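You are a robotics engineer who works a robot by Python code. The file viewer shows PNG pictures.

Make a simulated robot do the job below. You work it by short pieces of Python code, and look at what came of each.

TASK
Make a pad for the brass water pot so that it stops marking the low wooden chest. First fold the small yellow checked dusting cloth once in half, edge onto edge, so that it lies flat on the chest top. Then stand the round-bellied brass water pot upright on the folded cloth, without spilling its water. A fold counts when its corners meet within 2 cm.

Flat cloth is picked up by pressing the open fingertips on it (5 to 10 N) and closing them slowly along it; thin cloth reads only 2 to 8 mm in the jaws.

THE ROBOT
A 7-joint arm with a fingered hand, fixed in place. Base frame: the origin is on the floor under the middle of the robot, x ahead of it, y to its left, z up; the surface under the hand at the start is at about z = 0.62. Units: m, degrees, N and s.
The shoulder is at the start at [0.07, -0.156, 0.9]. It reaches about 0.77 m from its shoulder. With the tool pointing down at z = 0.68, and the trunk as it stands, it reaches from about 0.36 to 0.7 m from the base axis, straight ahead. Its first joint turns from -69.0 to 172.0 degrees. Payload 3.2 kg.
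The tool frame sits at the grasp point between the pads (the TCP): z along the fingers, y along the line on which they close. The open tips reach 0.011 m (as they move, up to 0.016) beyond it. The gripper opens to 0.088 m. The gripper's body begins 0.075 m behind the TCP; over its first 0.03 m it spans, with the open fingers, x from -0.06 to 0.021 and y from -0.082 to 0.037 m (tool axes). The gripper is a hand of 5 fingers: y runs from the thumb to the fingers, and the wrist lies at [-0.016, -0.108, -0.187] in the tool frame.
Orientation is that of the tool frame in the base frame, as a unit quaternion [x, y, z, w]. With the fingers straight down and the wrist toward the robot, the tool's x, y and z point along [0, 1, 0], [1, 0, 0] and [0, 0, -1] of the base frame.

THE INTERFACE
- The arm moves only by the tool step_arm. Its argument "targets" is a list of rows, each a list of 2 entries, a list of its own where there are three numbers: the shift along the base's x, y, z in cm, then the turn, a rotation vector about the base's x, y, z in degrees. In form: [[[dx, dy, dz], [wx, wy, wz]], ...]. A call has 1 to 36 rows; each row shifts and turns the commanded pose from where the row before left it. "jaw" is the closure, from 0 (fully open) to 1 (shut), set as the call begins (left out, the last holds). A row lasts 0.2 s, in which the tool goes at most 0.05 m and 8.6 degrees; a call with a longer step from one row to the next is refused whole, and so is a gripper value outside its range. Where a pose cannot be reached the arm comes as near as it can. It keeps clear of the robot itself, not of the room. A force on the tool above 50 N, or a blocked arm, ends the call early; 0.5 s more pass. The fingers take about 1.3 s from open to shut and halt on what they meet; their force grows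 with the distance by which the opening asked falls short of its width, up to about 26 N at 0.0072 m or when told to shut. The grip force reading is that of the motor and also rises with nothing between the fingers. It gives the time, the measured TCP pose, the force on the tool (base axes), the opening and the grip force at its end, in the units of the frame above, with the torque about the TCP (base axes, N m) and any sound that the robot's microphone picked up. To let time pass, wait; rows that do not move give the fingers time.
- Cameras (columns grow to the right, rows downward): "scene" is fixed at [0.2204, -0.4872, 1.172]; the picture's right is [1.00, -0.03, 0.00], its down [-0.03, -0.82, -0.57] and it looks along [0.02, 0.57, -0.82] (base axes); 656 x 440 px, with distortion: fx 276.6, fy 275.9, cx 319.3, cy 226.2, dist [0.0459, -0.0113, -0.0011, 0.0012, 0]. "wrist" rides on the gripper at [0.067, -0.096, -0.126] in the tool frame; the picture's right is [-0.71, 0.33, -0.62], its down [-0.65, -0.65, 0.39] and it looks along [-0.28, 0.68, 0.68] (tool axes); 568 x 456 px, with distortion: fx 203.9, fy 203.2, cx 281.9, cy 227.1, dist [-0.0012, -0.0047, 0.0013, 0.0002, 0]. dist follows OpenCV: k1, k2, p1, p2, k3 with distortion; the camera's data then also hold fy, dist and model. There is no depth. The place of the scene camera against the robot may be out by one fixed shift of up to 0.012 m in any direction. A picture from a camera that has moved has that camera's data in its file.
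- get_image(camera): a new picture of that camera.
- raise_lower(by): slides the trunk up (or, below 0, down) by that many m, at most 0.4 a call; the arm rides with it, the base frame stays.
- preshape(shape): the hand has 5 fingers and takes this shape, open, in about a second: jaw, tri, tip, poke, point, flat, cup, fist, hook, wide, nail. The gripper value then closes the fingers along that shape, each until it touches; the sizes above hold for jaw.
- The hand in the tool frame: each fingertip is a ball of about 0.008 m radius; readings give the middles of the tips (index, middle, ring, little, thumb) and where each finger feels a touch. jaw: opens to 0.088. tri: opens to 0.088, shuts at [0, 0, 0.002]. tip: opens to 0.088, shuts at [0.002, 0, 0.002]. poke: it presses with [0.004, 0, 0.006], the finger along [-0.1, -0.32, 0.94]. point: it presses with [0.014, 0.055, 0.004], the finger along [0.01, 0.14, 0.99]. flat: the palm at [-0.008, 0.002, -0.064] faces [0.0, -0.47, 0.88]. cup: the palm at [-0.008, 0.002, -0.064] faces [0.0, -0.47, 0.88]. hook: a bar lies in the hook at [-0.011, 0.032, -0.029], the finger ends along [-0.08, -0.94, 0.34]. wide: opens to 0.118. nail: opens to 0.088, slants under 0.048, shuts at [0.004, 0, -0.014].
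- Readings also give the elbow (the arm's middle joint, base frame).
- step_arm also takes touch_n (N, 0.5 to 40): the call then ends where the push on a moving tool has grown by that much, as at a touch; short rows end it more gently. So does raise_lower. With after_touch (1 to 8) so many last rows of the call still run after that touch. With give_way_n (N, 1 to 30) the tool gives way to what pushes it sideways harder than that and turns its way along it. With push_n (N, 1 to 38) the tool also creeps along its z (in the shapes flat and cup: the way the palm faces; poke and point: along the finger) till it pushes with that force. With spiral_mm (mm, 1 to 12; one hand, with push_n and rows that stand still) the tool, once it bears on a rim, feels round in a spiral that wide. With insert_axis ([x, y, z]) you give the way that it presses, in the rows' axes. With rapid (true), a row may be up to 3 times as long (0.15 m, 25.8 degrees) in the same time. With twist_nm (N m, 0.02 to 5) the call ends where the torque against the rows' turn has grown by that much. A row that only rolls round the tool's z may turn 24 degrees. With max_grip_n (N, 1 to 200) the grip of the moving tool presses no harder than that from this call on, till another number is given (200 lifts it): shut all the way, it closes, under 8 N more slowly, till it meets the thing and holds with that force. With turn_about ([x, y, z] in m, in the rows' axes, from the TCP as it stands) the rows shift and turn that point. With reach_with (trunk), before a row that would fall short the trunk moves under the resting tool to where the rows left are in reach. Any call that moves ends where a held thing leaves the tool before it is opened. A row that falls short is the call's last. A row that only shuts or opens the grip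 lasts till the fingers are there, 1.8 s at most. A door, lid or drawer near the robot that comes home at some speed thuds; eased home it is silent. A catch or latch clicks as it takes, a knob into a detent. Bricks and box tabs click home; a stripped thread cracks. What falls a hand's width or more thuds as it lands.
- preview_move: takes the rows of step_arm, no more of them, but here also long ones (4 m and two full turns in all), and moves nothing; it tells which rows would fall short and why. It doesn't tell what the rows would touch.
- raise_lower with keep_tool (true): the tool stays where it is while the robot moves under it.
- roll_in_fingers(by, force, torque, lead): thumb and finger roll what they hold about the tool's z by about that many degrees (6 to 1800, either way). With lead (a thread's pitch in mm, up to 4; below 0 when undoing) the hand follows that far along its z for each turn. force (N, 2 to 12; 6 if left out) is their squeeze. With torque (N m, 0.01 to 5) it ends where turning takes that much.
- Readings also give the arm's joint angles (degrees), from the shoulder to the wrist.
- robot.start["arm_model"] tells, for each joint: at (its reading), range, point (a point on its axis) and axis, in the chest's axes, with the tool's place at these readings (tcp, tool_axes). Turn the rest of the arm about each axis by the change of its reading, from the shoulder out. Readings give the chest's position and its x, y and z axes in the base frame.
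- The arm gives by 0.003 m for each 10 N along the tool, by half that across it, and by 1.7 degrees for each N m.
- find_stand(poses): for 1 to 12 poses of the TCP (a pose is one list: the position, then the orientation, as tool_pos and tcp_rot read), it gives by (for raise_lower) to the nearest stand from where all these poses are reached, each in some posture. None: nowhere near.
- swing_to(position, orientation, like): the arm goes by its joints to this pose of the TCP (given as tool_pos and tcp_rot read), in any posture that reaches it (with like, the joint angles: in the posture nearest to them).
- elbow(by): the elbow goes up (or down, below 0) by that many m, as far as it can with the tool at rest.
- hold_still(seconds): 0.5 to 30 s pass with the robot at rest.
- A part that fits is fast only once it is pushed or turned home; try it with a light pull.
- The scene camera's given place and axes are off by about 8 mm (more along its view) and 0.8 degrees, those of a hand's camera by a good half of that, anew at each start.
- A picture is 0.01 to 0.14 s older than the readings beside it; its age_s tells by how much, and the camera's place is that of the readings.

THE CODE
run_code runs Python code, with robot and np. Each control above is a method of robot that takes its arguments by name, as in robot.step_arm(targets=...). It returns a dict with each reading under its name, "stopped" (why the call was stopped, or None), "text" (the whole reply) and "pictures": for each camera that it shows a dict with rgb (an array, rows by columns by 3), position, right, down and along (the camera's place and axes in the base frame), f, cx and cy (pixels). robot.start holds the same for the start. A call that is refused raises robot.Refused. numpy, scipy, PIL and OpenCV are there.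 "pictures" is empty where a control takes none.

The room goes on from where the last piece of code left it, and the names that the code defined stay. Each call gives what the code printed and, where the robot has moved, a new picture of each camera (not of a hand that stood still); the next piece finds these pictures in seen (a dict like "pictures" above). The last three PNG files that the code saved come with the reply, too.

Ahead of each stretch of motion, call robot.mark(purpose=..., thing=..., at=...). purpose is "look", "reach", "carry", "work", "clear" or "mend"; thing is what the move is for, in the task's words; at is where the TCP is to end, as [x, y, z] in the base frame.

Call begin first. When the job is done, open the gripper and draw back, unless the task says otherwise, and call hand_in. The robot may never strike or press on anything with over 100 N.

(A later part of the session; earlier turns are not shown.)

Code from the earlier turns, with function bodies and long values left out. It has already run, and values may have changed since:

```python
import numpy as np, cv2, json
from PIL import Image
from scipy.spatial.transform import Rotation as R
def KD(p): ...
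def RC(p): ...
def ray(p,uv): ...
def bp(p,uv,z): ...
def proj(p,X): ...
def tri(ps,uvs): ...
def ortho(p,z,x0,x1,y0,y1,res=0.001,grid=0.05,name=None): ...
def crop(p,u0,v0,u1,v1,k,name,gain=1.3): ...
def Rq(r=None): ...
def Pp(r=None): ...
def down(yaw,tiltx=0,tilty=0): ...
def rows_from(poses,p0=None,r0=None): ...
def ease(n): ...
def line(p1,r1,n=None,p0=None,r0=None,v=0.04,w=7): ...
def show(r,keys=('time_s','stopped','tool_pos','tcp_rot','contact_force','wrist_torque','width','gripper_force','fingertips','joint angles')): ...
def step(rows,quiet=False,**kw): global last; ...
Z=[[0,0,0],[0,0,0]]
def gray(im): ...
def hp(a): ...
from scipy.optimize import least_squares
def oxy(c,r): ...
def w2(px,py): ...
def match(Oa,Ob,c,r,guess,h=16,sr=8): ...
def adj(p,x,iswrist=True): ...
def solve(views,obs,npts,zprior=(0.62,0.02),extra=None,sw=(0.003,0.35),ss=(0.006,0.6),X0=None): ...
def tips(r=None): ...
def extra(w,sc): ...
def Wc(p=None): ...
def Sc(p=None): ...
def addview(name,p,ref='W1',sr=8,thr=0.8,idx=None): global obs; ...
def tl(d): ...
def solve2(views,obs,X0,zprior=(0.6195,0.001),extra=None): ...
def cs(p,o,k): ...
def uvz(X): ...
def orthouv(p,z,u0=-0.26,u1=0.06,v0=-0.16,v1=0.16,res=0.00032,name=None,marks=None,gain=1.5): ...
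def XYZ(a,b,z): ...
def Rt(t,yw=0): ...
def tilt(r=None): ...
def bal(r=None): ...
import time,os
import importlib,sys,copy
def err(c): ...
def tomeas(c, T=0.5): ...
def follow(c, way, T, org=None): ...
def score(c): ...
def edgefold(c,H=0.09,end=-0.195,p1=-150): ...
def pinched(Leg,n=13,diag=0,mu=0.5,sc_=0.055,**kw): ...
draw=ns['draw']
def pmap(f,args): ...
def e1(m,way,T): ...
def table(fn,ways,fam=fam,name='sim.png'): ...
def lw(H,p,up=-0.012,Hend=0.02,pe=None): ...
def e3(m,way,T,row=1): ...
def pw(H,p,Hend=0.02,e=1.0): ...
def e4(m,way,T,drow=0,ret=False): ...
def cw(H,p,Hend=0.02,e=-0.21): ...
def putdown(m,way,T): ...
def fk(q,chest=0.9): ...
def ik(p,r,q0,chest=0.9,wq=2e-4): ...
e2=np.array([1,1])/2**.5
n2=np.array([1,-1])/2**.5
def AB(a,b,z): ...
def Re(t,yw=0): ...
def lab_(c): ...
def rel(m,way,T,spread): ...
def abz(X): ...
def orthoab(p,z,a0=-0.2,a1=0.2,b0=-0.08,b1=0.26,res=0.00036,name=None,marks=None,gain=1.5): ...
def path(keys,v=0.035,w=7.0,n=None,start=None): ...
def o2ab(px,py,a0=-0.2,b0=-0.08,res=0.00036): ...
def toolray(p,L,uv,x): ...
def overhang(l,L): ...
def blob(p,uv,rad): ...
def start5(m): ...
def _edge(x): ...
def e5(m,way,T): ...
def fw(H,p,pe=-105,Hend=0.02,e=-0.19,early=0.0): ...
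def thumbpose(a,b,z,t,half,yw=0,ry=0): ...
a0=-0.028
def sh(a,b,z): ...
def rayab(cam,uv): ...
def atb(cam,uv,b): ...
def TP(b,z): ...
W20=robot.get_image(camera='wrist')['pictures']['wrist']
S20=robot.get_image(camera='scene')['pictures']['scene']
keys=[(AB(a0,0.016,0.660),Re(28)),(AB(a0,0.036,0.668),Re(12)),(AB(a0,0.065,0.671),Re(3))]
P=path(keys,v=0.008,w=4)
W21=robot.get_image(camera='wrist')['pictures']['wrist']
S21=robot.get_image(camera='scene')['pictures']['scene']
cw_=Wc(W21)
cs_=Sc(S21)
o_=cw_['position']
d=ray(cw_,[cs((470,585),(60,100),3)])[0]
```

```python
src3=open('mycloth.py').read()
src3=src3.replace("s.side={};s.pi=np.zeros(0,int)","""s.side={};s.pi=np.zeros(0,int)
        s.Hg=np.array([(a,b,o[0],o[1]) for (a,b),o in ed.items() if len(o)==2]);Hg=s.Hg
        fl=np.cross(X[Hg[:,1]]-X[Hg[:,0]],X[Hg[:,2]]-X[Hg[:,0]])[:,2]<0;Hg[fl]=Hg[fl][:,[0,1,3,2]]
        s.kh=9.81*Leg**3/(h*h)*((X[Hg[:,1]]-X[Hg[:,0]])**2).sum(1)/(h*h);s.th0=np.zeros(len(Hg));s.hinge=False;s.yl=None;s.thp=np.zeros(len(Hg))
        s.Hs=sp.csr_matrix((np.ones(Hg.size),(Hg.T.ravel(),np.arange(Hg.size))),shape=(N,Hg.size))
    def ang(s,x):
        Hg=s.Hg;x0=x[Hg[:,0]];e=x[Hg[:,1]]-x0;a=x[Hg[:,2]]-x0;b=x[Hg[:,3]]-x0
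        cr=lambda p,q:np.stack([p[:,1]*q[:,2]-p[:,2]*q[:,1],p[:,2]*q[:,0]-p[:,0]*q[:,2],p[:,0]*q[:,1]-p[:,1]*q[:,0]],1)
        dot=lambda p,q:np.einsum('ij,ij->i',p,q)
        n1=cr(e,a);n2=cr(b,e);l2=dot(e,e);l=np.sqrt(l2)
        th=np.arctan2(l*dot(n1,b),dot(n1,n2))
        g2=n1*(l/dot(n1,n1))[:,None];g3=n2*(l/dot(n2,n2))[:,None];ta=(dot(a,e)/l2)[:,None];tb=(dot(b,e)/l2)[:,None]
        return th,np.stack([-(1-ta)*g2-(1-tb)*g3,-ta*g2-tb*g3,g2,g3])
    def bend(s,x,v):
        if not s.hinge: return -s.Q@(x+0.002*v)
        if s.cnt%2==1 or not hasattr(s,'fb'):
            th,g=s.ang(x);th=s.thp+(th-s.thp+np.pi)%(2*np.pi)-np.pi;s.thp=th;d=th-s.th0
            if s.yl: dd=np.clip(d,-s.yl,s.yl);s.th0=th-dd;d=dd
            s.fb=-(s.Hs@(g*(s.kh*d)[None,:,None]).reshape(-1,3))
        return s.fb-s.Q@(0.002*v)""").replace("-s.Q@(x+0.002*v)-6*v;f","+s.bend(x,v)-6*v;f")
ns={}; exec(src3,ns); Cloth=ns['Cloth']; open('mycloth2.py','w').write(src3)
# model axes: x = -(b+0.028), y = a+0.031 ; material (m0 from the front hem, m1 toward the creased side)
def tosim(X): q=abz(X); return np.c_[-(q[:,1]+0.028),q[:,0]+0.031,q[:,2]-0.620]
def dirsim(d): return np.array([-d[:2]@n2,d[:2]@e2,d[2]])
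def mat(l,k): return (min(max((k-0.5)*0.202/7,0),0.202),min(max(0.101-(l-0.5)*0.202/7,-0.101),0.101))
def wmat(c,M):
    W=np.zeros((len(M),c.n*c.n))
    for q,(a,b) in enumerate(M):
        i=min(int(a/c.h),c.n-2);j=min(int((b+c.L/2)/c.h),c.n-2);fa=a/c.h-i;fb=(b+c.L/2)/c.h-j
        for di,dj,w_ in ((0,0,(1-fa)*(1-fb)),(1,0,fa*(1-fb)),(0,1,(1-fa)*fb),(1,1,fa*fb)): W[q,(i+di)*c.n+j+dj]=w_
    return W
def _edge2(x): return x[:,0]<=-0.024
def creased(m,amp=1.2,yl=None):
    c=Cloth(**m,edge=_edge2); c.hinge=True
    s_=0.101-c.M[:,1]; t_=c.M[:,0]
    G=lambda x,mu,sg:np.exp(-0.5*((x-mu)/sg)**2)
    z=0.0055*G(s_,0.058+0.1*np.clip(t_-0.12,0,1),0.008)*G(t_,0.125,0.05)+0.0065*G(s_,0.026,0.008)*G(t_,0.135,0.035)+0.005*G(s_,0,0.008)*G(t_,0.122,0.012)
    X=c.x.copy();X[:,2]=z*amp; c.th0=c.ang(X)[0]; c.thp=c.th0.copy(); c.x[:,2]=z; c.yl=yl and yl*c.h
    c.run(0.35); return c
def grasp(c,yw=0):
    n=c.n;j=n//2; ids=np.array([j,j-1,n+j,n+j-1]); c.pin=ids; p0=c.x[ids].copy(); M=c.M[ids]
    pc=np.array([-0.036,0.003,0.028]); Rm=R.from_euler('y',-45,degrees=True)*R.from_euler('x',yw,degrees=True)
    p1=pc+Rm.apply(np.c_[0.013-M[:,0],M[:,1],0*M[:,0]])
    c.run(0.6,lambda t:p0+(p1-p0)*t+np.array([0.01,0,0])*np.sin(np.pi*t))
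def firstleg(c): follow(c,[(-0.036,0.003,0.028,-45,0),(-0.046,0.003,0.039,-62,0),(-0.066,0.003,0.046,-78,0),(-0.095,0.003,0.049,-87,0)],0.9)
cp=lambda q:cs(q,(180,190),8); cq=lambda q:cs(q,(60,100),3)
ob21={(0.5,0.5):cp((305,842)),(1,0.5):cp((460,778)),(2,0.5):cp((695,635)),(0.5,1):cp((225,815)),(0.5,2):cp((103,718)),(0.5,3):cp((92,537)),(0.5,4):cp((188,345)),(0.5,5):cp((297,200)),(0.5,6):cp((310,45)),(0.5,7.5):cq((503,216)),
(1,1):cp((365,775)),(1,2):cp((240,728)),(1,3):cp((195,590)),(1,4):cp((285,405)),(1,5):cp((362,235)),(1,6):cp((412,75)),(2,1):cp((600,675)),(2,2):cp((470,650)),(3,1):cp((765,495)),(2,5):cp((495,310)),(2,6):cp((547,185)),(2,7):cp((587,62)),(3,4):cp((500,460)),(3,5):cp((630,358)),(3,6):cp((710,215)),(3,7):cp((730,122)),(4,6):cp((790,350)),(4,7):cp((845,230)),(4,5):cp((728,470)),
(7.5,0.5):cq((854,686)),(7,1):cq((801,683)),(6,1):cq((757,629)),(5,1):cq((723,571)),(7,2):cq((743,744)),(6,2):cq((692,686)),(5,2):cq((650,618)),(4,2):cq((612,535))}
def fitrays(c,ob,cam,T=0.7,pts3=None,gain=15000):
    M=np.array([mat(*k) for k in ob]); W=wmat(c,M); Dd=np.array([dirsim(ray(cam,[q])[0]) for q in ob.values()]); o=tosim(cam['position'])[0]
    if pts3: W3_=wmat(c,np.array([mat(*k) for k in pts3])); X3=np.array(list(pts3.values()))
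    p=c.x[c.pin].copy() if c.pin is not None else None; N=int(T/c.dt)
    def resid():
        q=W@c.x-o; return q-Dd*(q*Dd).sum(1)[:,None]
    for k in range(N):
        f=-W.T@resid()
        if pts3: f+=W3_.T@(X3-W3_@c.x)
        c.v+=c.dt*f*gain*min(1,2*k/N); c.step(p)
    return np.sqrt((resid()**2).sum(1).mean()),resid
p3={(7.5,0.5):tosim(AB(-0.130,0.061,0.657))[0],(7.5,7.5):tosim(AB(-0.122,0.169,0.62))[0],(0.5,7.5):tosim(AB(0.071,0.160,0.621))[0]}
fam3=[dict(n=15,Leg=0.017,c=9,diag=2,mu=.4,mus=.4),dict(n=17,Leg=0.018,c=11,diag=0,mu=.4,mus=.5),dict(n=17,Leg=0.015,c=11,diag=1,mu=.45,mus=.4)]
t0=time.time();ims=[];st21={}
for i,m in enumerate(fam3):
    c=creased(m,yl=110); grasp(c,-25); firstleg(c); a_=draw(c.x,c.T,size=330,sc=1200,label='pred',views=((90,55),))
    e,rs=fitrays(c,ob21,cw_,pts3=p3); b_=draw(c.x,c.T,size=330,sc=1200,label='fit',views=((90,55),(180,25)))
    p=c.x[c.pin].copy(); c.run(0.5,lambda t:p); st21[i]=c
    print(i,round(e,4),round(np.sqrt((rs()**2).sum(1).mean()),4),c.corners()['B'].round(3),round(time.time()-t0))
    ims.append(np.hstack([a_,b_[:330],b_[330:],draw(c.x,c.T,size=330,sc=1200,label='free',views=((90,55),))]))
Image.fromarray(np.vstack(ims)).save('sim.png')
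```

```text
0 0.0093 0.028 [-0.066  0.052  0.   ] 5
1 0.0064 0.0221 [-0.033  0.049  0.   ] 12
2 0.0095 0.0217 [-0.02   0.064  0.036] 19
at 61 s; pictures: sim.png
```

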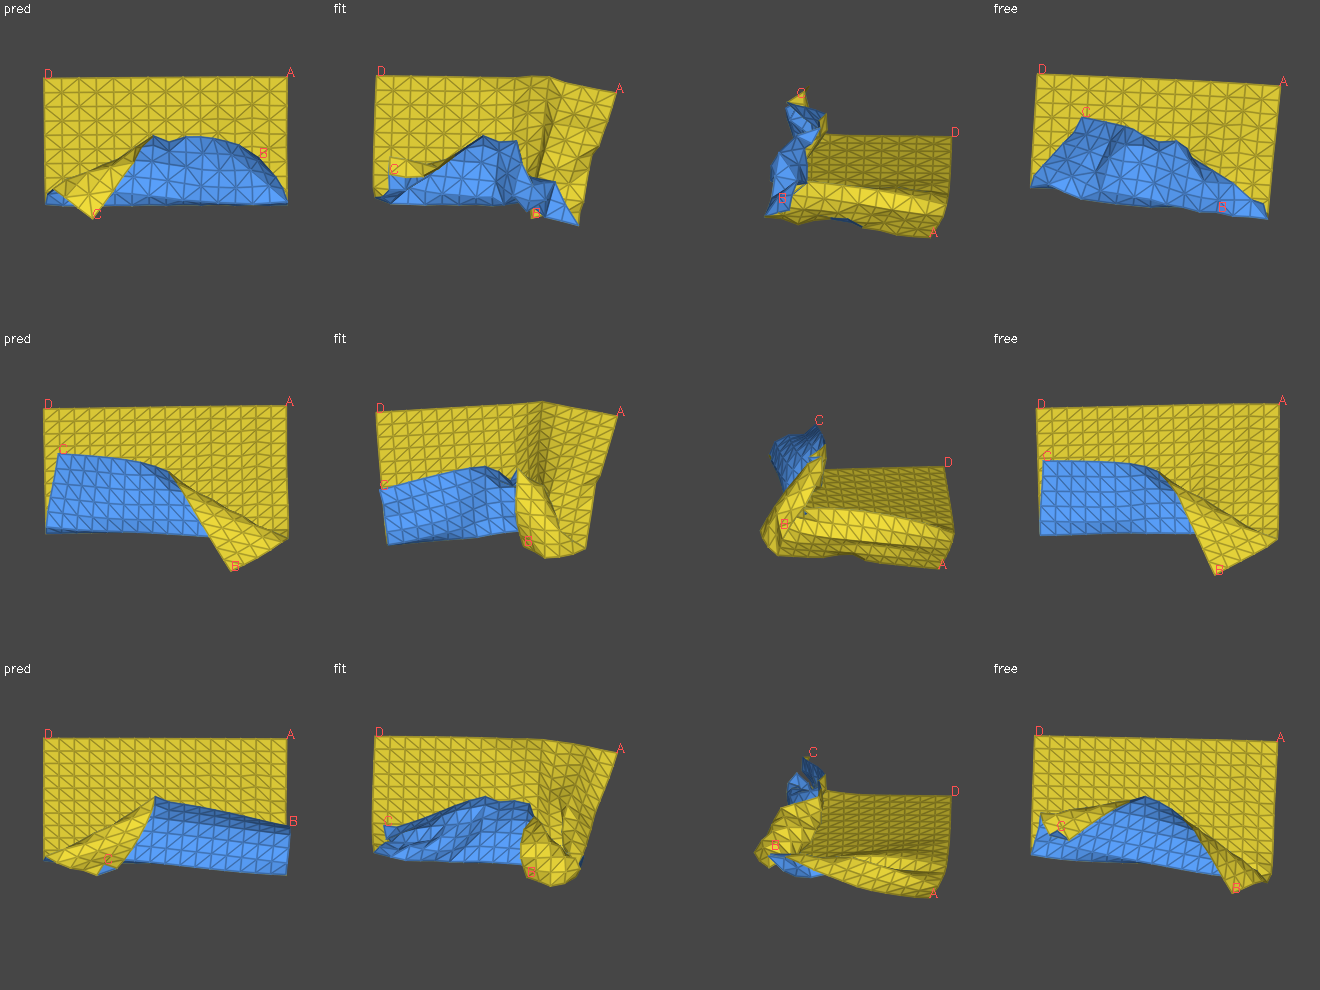

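```python
def creased(m,amp=1.2,yl=None):
    c=Cloth(**m,edge=_edge2); c.hinge=True
    s_=0.101-c.M[:,1]; t_=c.M[:,0]
    G=lambda x,mu,sg:np.exp(-0.5*((x-mu)/sg)**2)
    z=0.0055*G(s_,0.063,0.008)*G(t_,0.12,0.05)+0.0065*G(s_,0.0253,0.008)*G(t_,0.13,0.04)+0.004*G(s_,0,0.006)*G(t_,0.122,0.012)
    X=c.x.copy();X[:,2]=z*amp; c.th0=c.ang(X)[0]; c.thp=c.th0.copy(); c.x=X; c.l0=np.linalg.norm(c.D@X,axis=1); c.yl=yl and yl*c.h
    c.run(0.35); return c
fam3=[dict(n=17,Leg=0.018,c=11,diag=0,mu=.4,mus=.5),dict(n=17,Leg=0.016,c=8,diag=0,mu=.6,mus=.4),dict(n=17,Leg=0.018,c=8,diag=2,mu=.5,mus=.4)]
t0=time.time();ims=[];st21={}
base=None
for i,m in enumerate(fam3):
    c=creased(m,amp=1.3,yl=110); grasp(c,-25); firstleg(c); a_=draw(c.x,c.T,size=330,sc=1200,label='pred',views=((90,55),))
    if base is None: base=c.x.copy(),c.thp.copy()
    else:
        c.x=base[0].copy(); c.thp=c.ang(c.x)[0]; c.side={}
    e,rs=fitrays(c,ob21,cw_,pts3=p3); b_=draw(c.x,c.T,size=330,sc=1200,label='fit',views=((90,55),(180,25)))
    # let a share of the fitted bends stay, as the real cloth holds this shape
    d=c.ang(c.x)[0]-c.th0; c.th0=c.th0+d*(0.0,0.3,0.5)[i]
    p=c.x[c.pin].copy(); c.run(0.5,lambda t:p); st21[i]=c
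    print(i,round(e,4),round(np.sqrt((rs()**2).sum(1).mean()),4),c.corners()['B'].round(3),round(time.time()-t0))
    ims.append(np.hstack([a_,b_[:330],b_[330:],draw(c.x,c.T,size=330,sc=1200,label='free',views=((90,55),))]))
Image.fromarray(np.vstack(ims)).save('sim.png')
def cont(m,way,T):
    c=copy.deepcopy(st21[fam3.index(m)]); follow(c,[(-0.095,0.003,0.049,-87,0)]+way,T); x1=c.x.copy(); c.run(0.5)
    return score(c),np.hstack([draw(x,c.T,size=190,sc=650,cen=(-0.14,0,0),views=((90,55),),label=l) for x,l in ((x1,''),(c.x,score(c)))])
end=(-0.19,0.003,0.022,-105,0)
ways={'plain':([(-0.145,0.003,0.042,-95,0),end],1.2),
'yaw':([(-0.105,0.003,0.049,-95,45),(-0.15,0.003,0.042,-100,35),end],1.6),
'pitch':([(-0.105,0.003,0.042,-130,0),(-0.15,0.003,0.035,-135,0),(-0.195,0.003,0.022,-130,0)],1.4),
'high':([(-0.10,0.003,0.09,-90,0),(-0.15,0.003,0.075,-100,0),end],1.6),
'side':([(-0.11,0.035,0.049,-95,25),(-0.16,0.025,0.04,-100,15),end],1.6),
'yawpitch':([(-0.105,0.015,0.04,-120,35),(-0.15,0.01,0.032,-120,25),end],1.6)}
table(cont,ways,fam=fam3,name='sim2.png')
```

```text
0 0.0056 0.0217 [-0.035  0.049  0.   ] 7
1 0.0052 0.0129 [-0.057  0.02   0.   ] 14
2 0.0057 0.0136 [-0.051  0.027  0.001] 19
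plain ['BA 1.7 CD 0.7 h 1.6', 'BA 11.1 CD 0.8 h 3.0', 'BA 2.9 CD 1.1 h 3.4']
yaw ['BA 0.9 CD 0.5 h 1.3', 'BA 2.6 CD 0.8 h 2.7', 'BA 3.0 CD 1.1 h 3.4']
pitch ['BA 0.8 CD 0.6 h 1.3', 'BA 2.5 CD 0.9 h 2.6', 'BA 2.6 CD 1.0 h 3.3']
high ['BA 0.4 CD 0.3 h 0.9', 'BA 2.0 CD 0.5 h 2.5', 'BA 2.1 CD 0.9 h 3.2']
side ['BA 0.9 CD 0.8 h 1.6', 'BA 2.1 CD 1.0 h 2.6', 'BA 3.4 CD 1.4 h 3.4']
yawpitch ['BA 0.9 CD 0.9 h 1.3', 'BA 2.5 CD 0.9 h 2.7', 'BA 4.0 CD 1.5 h 3.6']
66
at 61 s; pictures: sim.png, sim2.png
```

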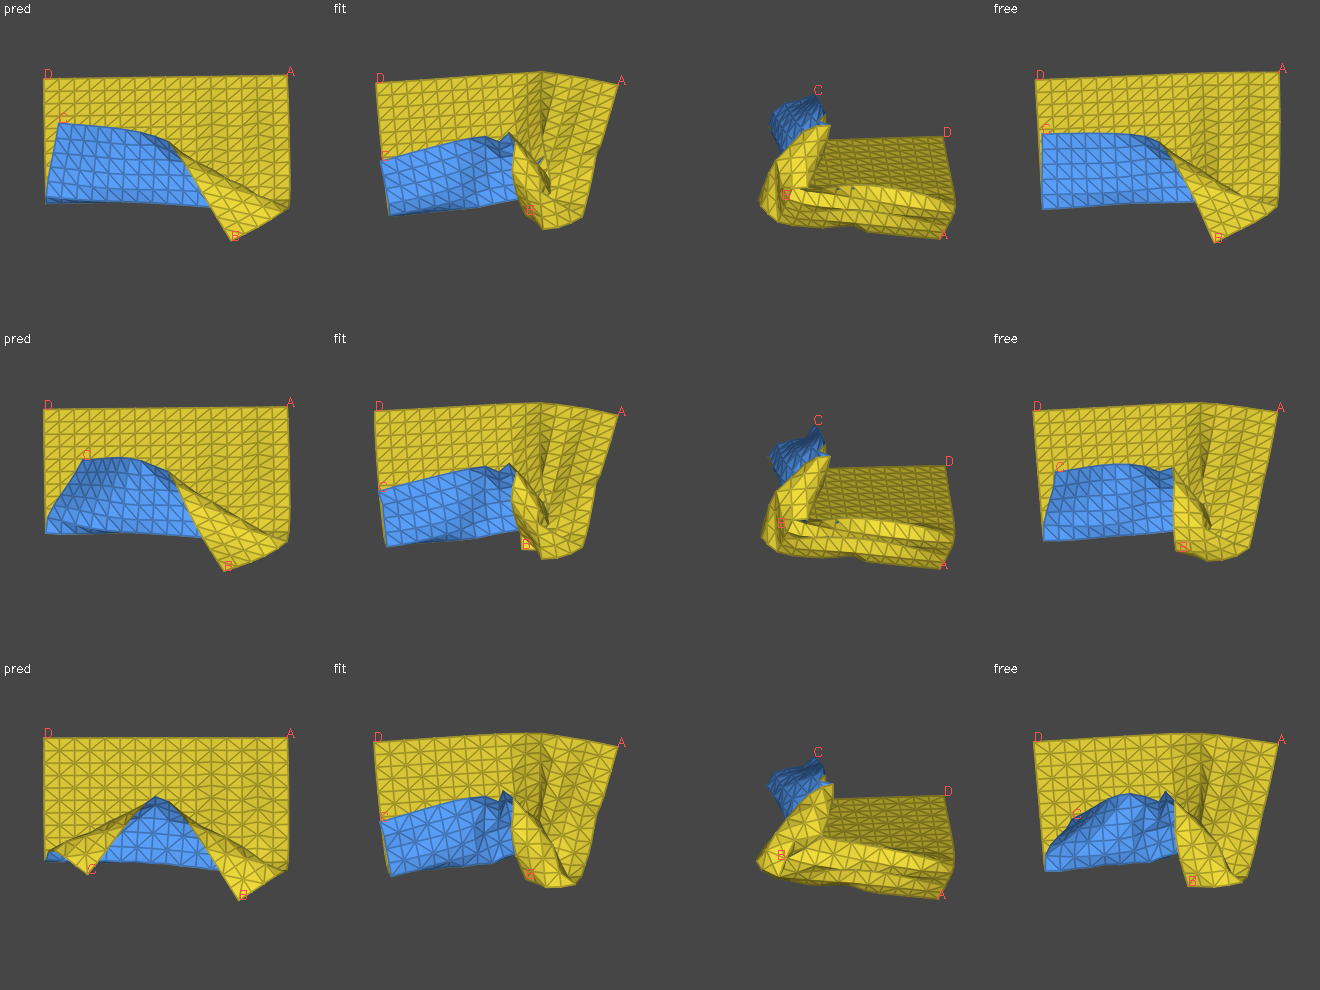

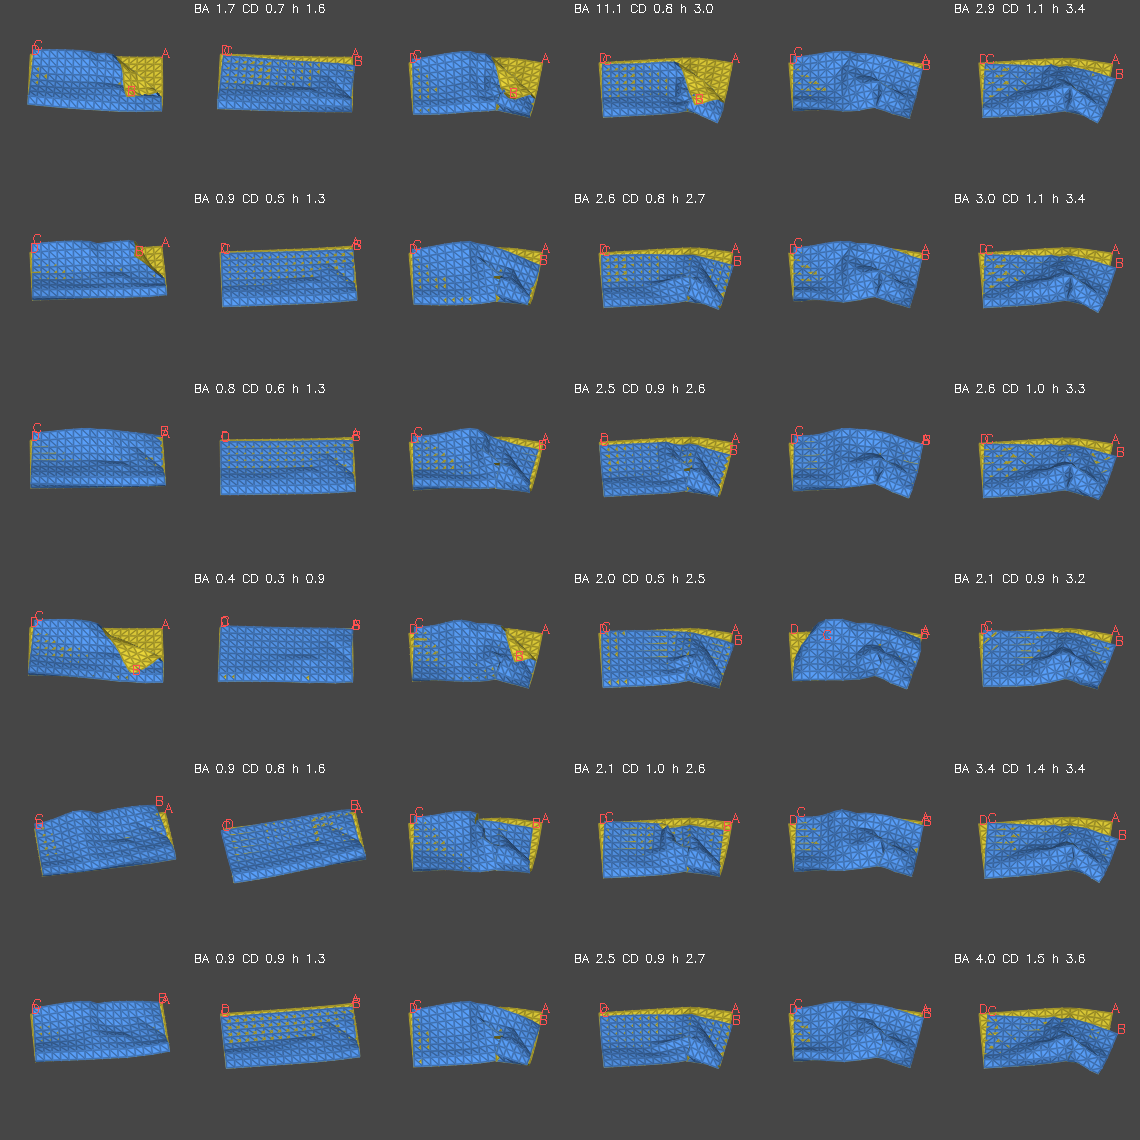

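```python
keys=[(AB(a0+0.002,0.080,0.668),Re(-22,-10)),(AB(a0+0.004,0.108,0.663),Re(-38,-18))]
P=path(keys,v=0.008,w=5)
rows=rows_from(P)
pv=robot.preview_move(targets=rows+rows_from([(AB(a0,0.16,0.646),Re(-20,-5))],*P[-1]));print(len(P),pv['text'])
if pv['text'].startswith('every row'):
    r=step(rows,jaw=1.0)
    print(abz(tips()).round(4))
    W22=robot.get_image(camera='wrist')['pictures']['wrist']
    crop(W22,120,130,400,400,4,'c.png',1.8)
    S22=robot.get_image(camera='scene')['pictures']['scene'];crop(S22,360,160,500,280,7,'c2.png',1.6)
```

```text
10 every row is in reach
fingertips at the last pose, as now bent (base frame): [[0.577, -0.149, 0.637], [0.558, -0.149, 0.638], [0.542, -0.164, 0.644], [0.554, -0.204, 0.648], [0.562, -0.139, 0.645]]
stopped: None
time_s: 63.8
tool_pos: [0.5269, -0.1026, 0.6614]
tcp_rot: [0.919, 0.224, -0.076, -0.316]
contact_force: [-0.7, -0.1, 0.1]
wrist_torque: [0.02, -0.02, -0.03]
width: 0.0
gripper_force: 13.9
shape: jaw
fingertips: [[0.0078, 0.0177, 0.0033], [-0.0073, 0.0069, 0.0058], [-0.0287, 0.0055, -0.0003], [-0.0448, 0.0397, -0.0169], [0.0026, -0.0001, 0.0002]]
joint angles: [109.4, 37.7, 57.7, 81.5, -70.3, -72.8, 99.1]
elbow: [0.2711, -0.288, 0.954]
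joints allow a turn about the tool's z of: [50.0, -150.0]
trunk travel left (down, up): [-0.525, 0.315]
chest position: [0.0009, -0.0008, 0.9005]
chest axes: [[1.0, 0.0, -0.001], [0.0, 1.0, 0.0012], [0.001, -0.0012, 1.0]]
[[-0.0205  0.1199  0.6479]
 [-0.0318  0.1058  0.6526]
 [-0.053   0.1018  0.6582]
 [-0.0796  0.1324  0.6502]
 [-0.0218  0.1068  0.6613]]
at 64 s; pictures: scene, wrist, c.png, c2.png
```

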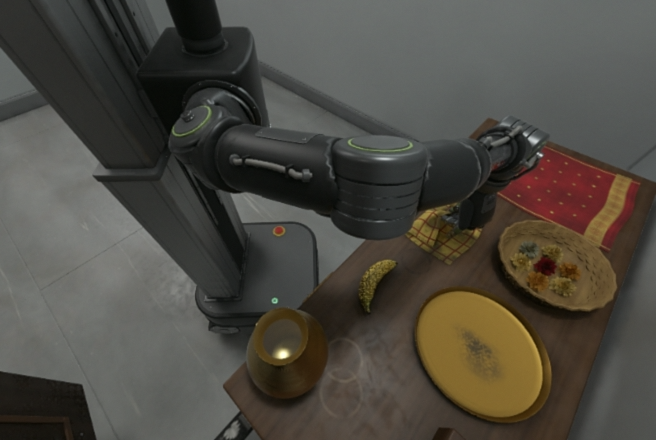

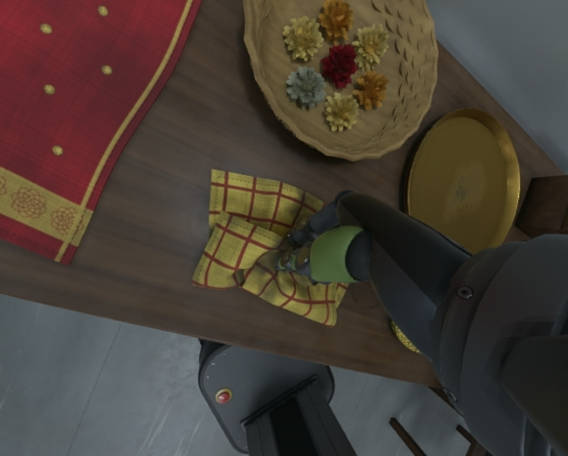

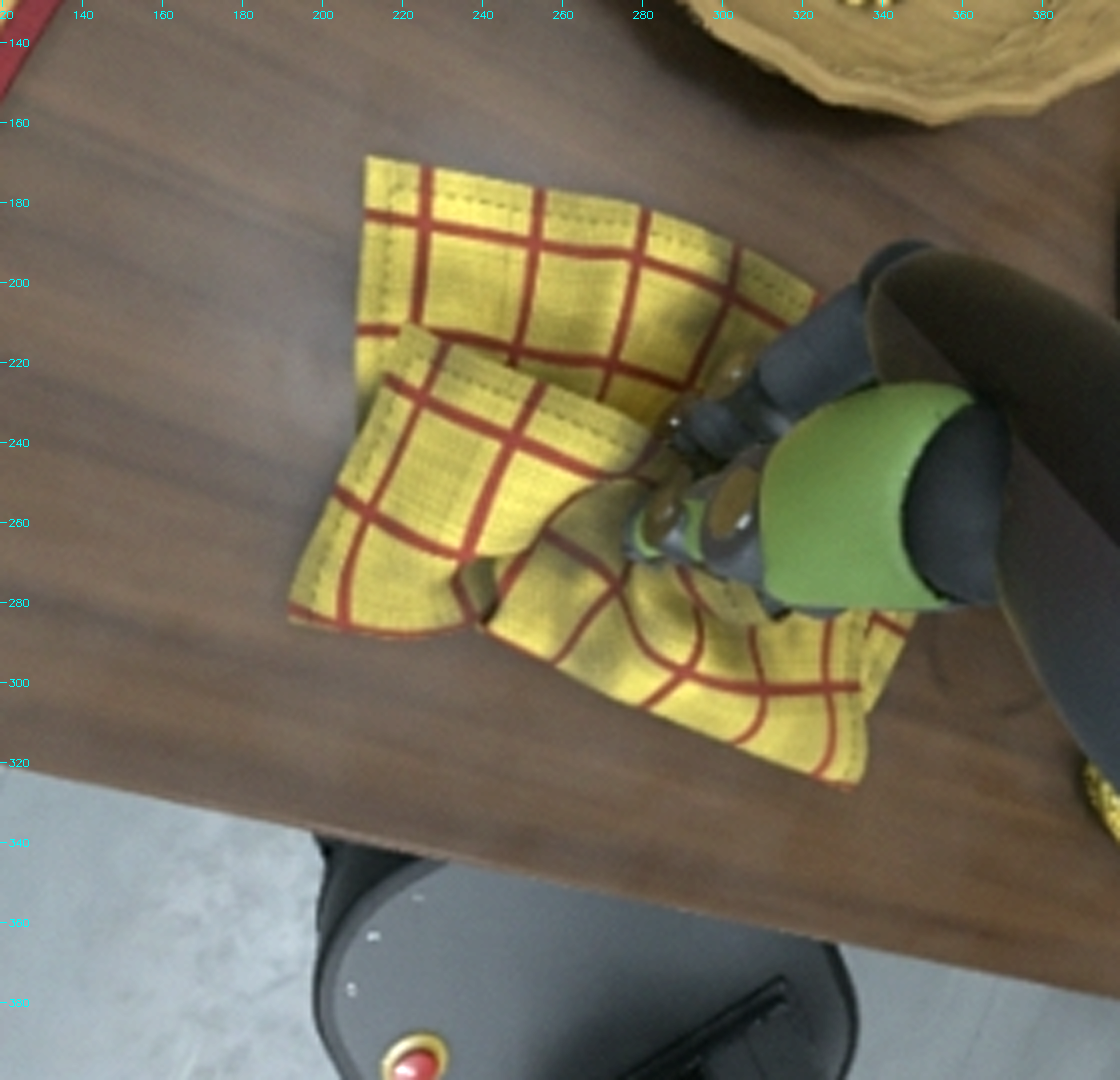

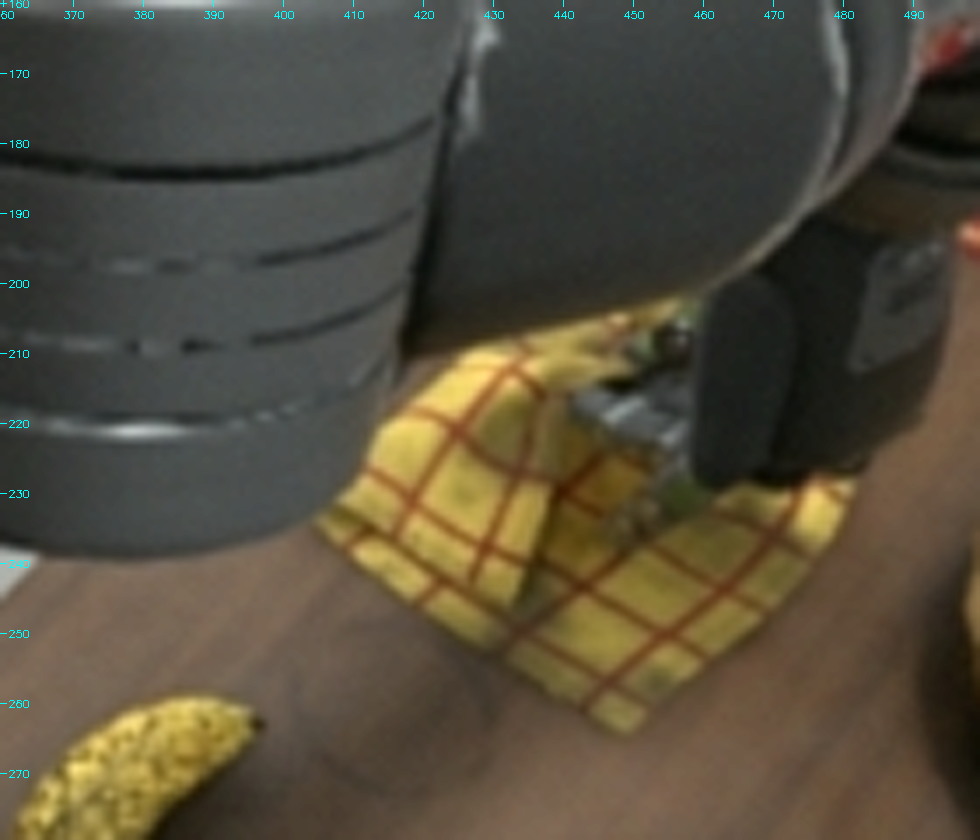

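```python
keys=[(AB(a0+0.003,0.125,0.654),Re(-30,-13)),(AB(a0+0.002,0.143,0.647),Re(-22,-7))]
P=path(keys,v=0.007,w=3.5)
r=step(rows_from(P),jaw=1.0,touch_n=6)
print(abz(tips()).round(4))
W23=robot.get_image(camera='wrist')['pictures']['wrist']
crop(W23,120,130,400,400,4,'c.png',1.8)
S23=robot.get_image(camera='scene')['pictures']['scene'];crop(S23,380,180,500,280,8,'c2.png',1.6)
orthoab(Wc(W23),0.623,name='o1.png',marks=tips())
```

```text
stopped: None
time_s: 66.0
tool_pos: [0.5517, -0.1283, 0.6481]
tcp_rot: [0.928, 0.319, -0.063, -0.181]
contact_force: [-0.4, -0.4, 0.1]
wrist_torque: [0.0, -0.03, -0.02]
width: 0.0
gripper_force: 13.4
shape: jaw
fingertips: [[0.0078, 0.0177, 0.0033], [-0.0073, 0.0069, 0.0058], [-0.0287, 0.0055, -0.0003], [-0.0448, 0.0397, -0.0169], [0.0026, -0.0001, 0.0002]]
joint angles: [111.4, 33.5, 52.7, 82.5, -83.6, -69.9, 96.7]
elbow: [0.2809, -0.2735, 0.9615]
joints allow a turn about the tool's z of: [50.0, -130.0]
trunk travel left (down, up): [-0.525, 0.315]
chest position: [0.001, -0.0019, 0.8975]
chest axes: [[1.0, 0.0, -0.001], [0.0, 1.0, 0.001], [0.001, -0.001, 1.0]]
[[-0.0191  0.1579  0.6384]
 [-0.0327  0.1452  0.6401]
 [-0.0541  0.1436  0.6464]
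 [-0.0747  0.1792  0.6489]
 [-0.0224  0.1421  0.6479]]
at 66 s; pictures: scene, wrist, c.png, c2.png, o1.png
```

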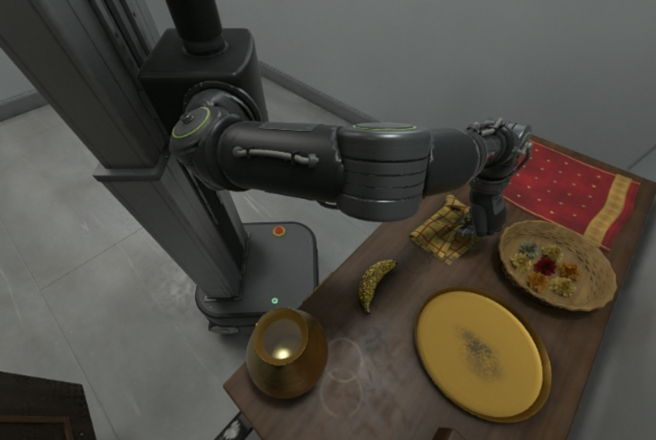

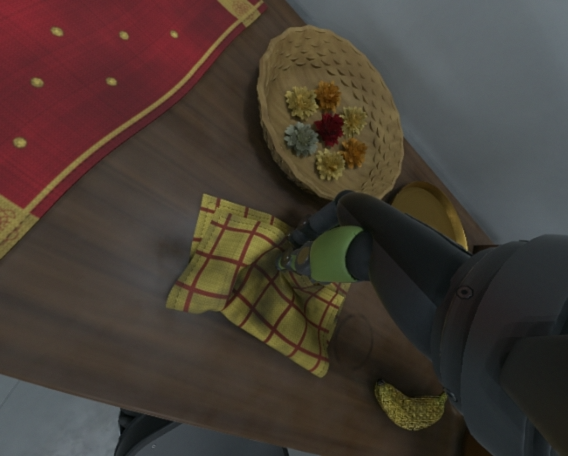

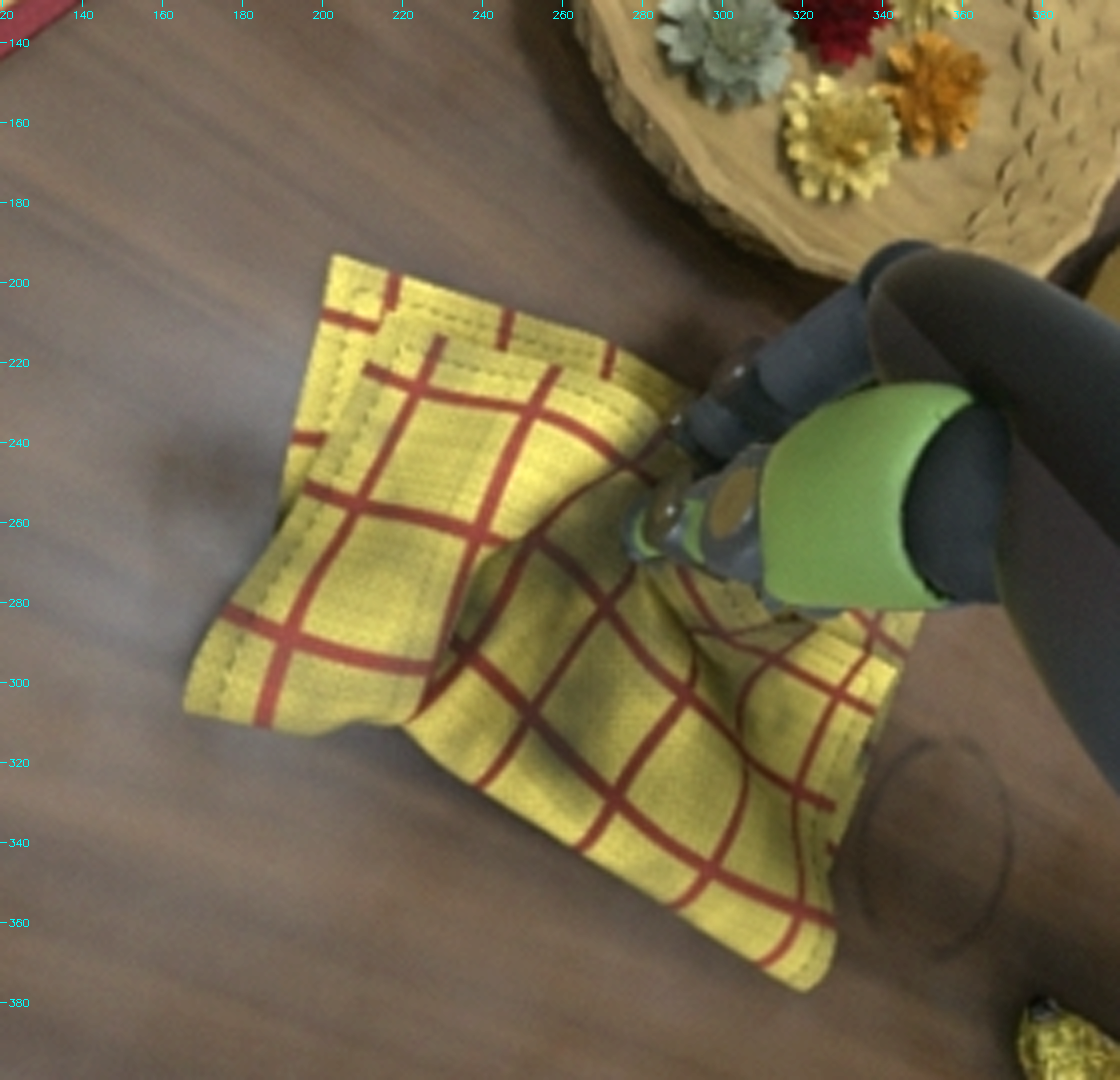

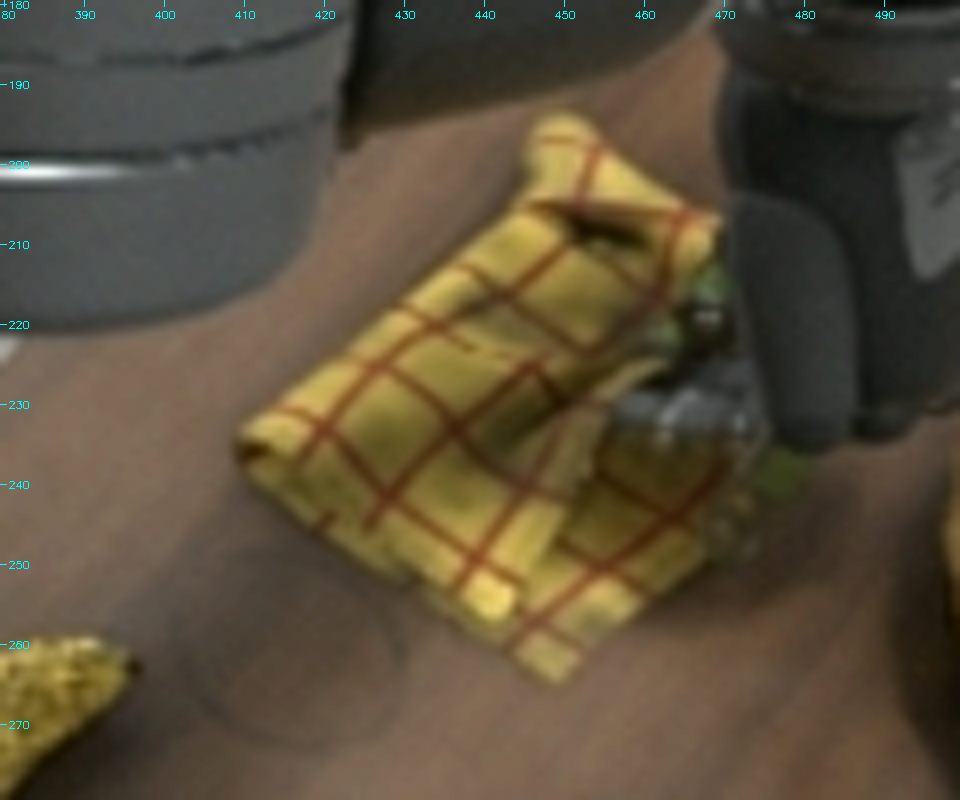

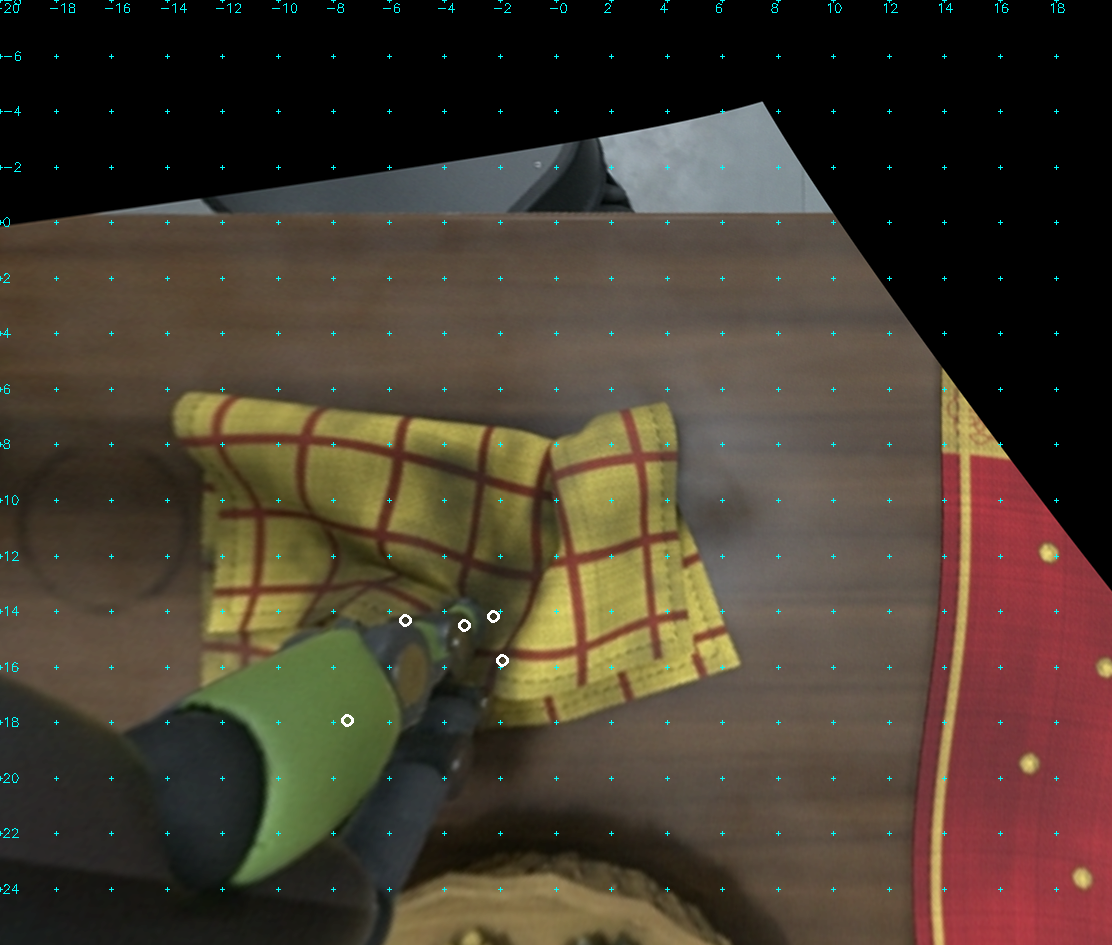

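```python
def fitcircle(obs_,x0):
    def f(x):
        out=[]
        for cam,pts_ in obs_:
            X=bp(cam,pts_,x[2]); out.append(np.linalg.norm(X[:,:2]-x[:2],axis=1)-x[3])
        return np.concatenate(out)
    so=least_squares(f,x0); return so.x,np.abs(so.fun).max()
bk,e=fitcircle([(Wc(W23),[(298,27),(270,42),(261,66),(266,120),(284,161),(316,189),(380,195),(400,165),(400,120),(378,72),(335,35)]),(Sc(S23),[(498,243),(509,226),(530,220),(560,224),(590,243),(612,270),(616,290),(602,307),(570,308),(535,294),(508,272)])],[0.69,-0.23,0.66,0.09])
print(abz(bk[:3]),bk[3],e)
for k,(a,b) in {'A':((503,622),(897,672)),'B':(None,None),'foldA':((240,440),(826,975)),'foldB':((575,118),(186,700)),'l3c3':((455,265),None),'l5c3':((383,366),(615,797)),'l4c3':((437,328),(530,713))}.items():
    if a and b:
        X,e=tri([Sc(S23),Wc(W23)],[cs(a,(380,180),8),cs(b,(120,130),4)]); print(k,abz(X).round(4),np.round(e[0],4))
print('D',abz(bp(Sc(S23),[cs((556,685),(380,180),8)],0.621)).round(4),'C',abz(bp(Wc(W23),[cs((332,254),(120,130),4)],0.621)).round(4),'B',[abz(bp(Wc(W23),[cs((388,312),(120,130),4)],z)).round(4) for z in (0.624,0.635)])
```

```text
[[-0.00454598  0.31169975  0.66063886]] 0.09975613477568103 0.003717687224772115
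A [[-0.1222  0.1484  0.6262]] 0.0023
foldA [[-0.1256  0.0684  0.6352]] 0.0007
foldB [[0.0415 0.0743 0.643 ]] 0.0038
l5c3 [[-0.0602  0.0821  0.6169]] 0.0011
l4c3 [[-0.0319  0.088   0.6114]] 0.0034
D [[-0.1258  0.1704  0.621 ]] C [[0.0669 0.1595 0.621 ]] B [array([[0.0499, 0.1544, 0.624 ]]), array([[0.0502, 0.1515, 0.635 ]])]
at 66 s; pictures: none, as the robot has not moved
```

```python
P=path([(AB(a0+0.003,0.152,0.643),Re(-12,3))],v=0.005,w=4)
r=step(rows_from(P),jaw=1.0,quiet=True); print(abz(tips()).round(4),r['contact_force'])
W24=robot.get_image(camera='wrist')['pictures']['wrist']
orthoab(Wc(W24),0.623,name='o1.png',marks=tips(),b0=0.02,b1=0.24,a0=-0.17,a1=0.13,res=0.0003)
S24=robot.get_image(camera='scene')['pictures']['scene'];crop(S24,380,180,500,280,8,'c2.png',1.6)
```

```text
[[-0.0173  0.1683  0.6373]
 [-0.033   0.1581  0.6371]
 [-0.0544  0.1591  0.6433]
 [-0.0685  0.1968  0.6524]
 [-0.0234  0.1519  0.644 ]] [-0.1, -0.3, -0.2]
at 68 s; pictures: scene, wrist, o1.png, c2.png
```

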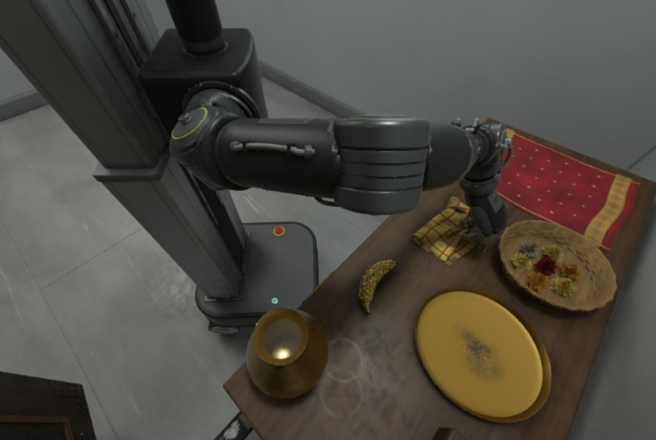

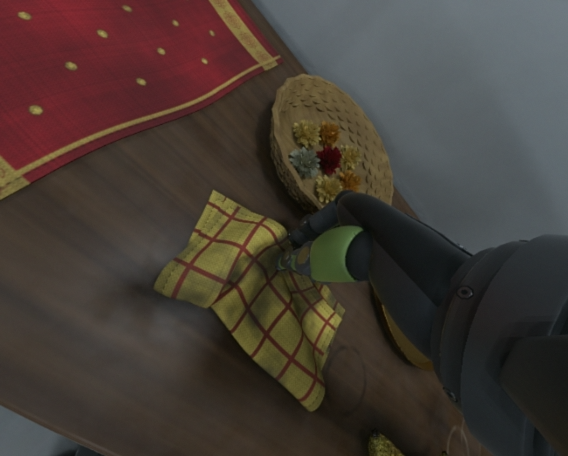

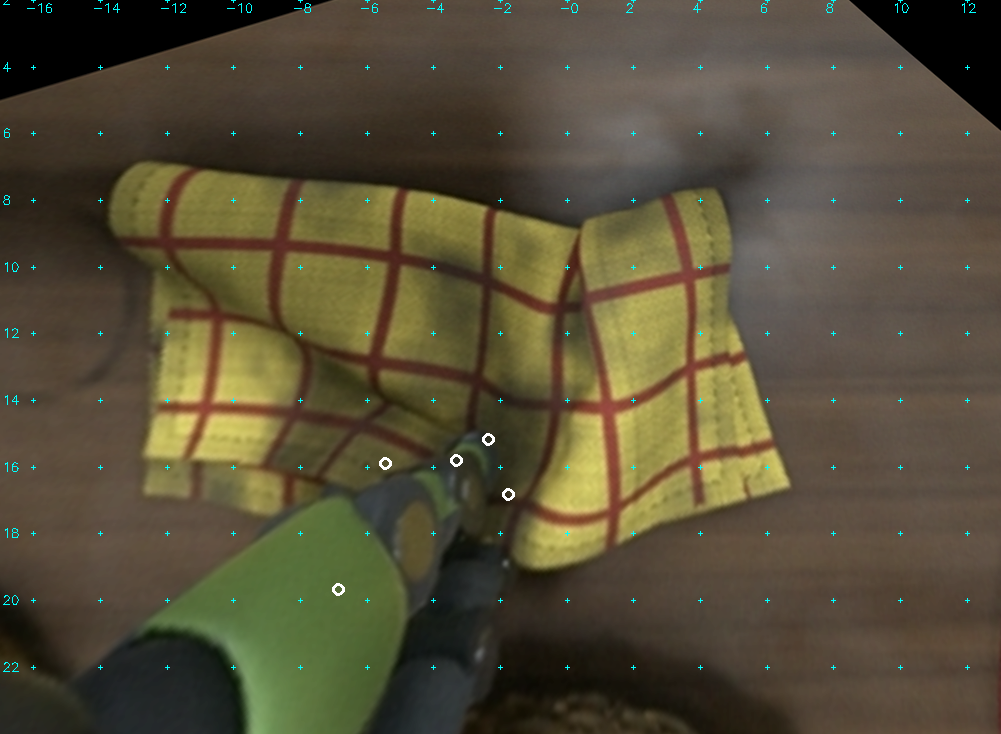

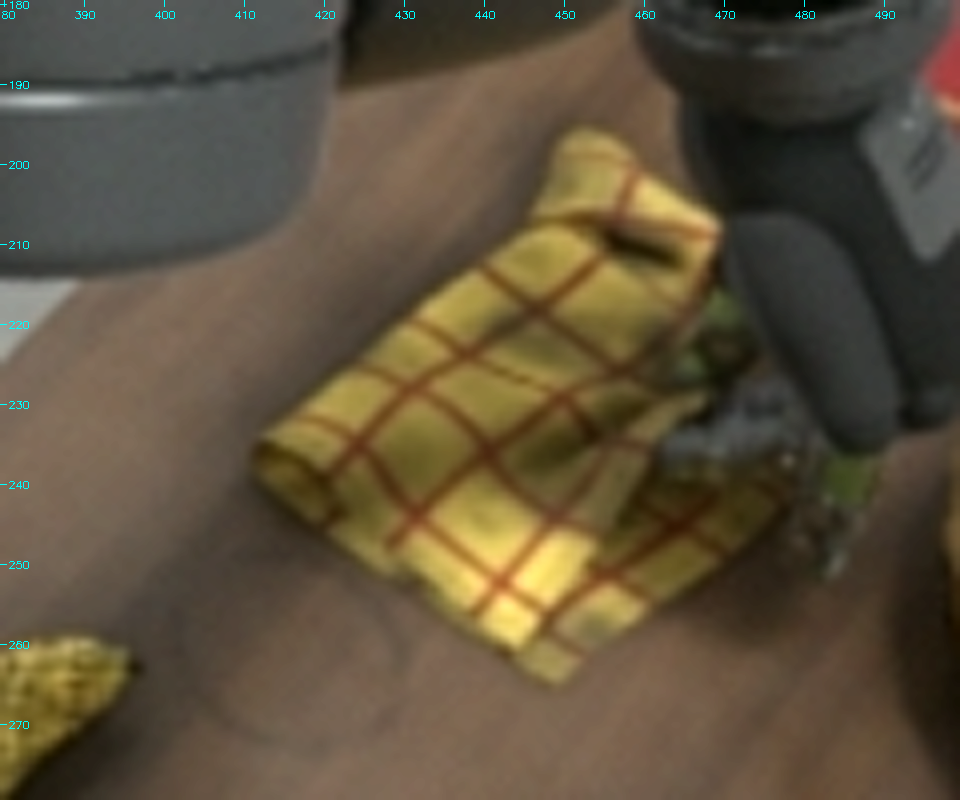

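```python
robot.mark(purpose='clear',thing='yellow checked dusting cloth',at=[float(x) for x in AB(-0.025,0.145,0.70)])
r=step([sh(0,0.001,0.0),sh(0,0.002,0.001),sh(0,0.002,0.002),sh(0,0.001,0.005),sh(0,0,0.009)],jaw=0.62,quiet=True); print(abz(tips()).round(4),r['stopped'],r['contact_force'])
P=path([(AB(-0.025,0.14,0.695),Re(0,10))],v=0.015,w=5)
r=step(rows_from(P),quiet=True); print(abz(tips()).round(4),r['stopped'],r['joint angles'])
W25=robot.get_image(camera='wrist')['pictures']['wrist']
orthoab(Wc(W25),0.623,name='o1.png',marks=tips(),b0=0.02,b1=0.24,a0=-0.17,a1=0.13,res=0.0003)
S25=robot.get_image(camera='scene')['pictures']['scene'];crop(S25,390,180,500,280,9,'c2.png',1.6)
crop(W25,140,180,380,420,4,'c.png',1.9)
```

```text
[[-0.0165  0.1779  0.6537]
 [-0.0325  0.1808  0.6518]
 [-0.0522  0.1847  0.6551]
 [-0.068   0.1878  0.6676]
 [-0.0275  0.1311  0.6646]] None [0.1, -0.4, 0.1]
[[-0.0155  0.1606  0.6934]
 [-0.0309  0.1658  0.6919]
 [-0.0501  0.1713  0.6955]
 [-0.066   0.1736  0.708 ]
 [-0.0323  0.1143  0.6939]] None [123.5, 35.2, 46.7, 103.2, -107.2, -67.9, 104.4]
at 71 s; pictures: scene, wrist, o1.png, c2.png, c.png
```

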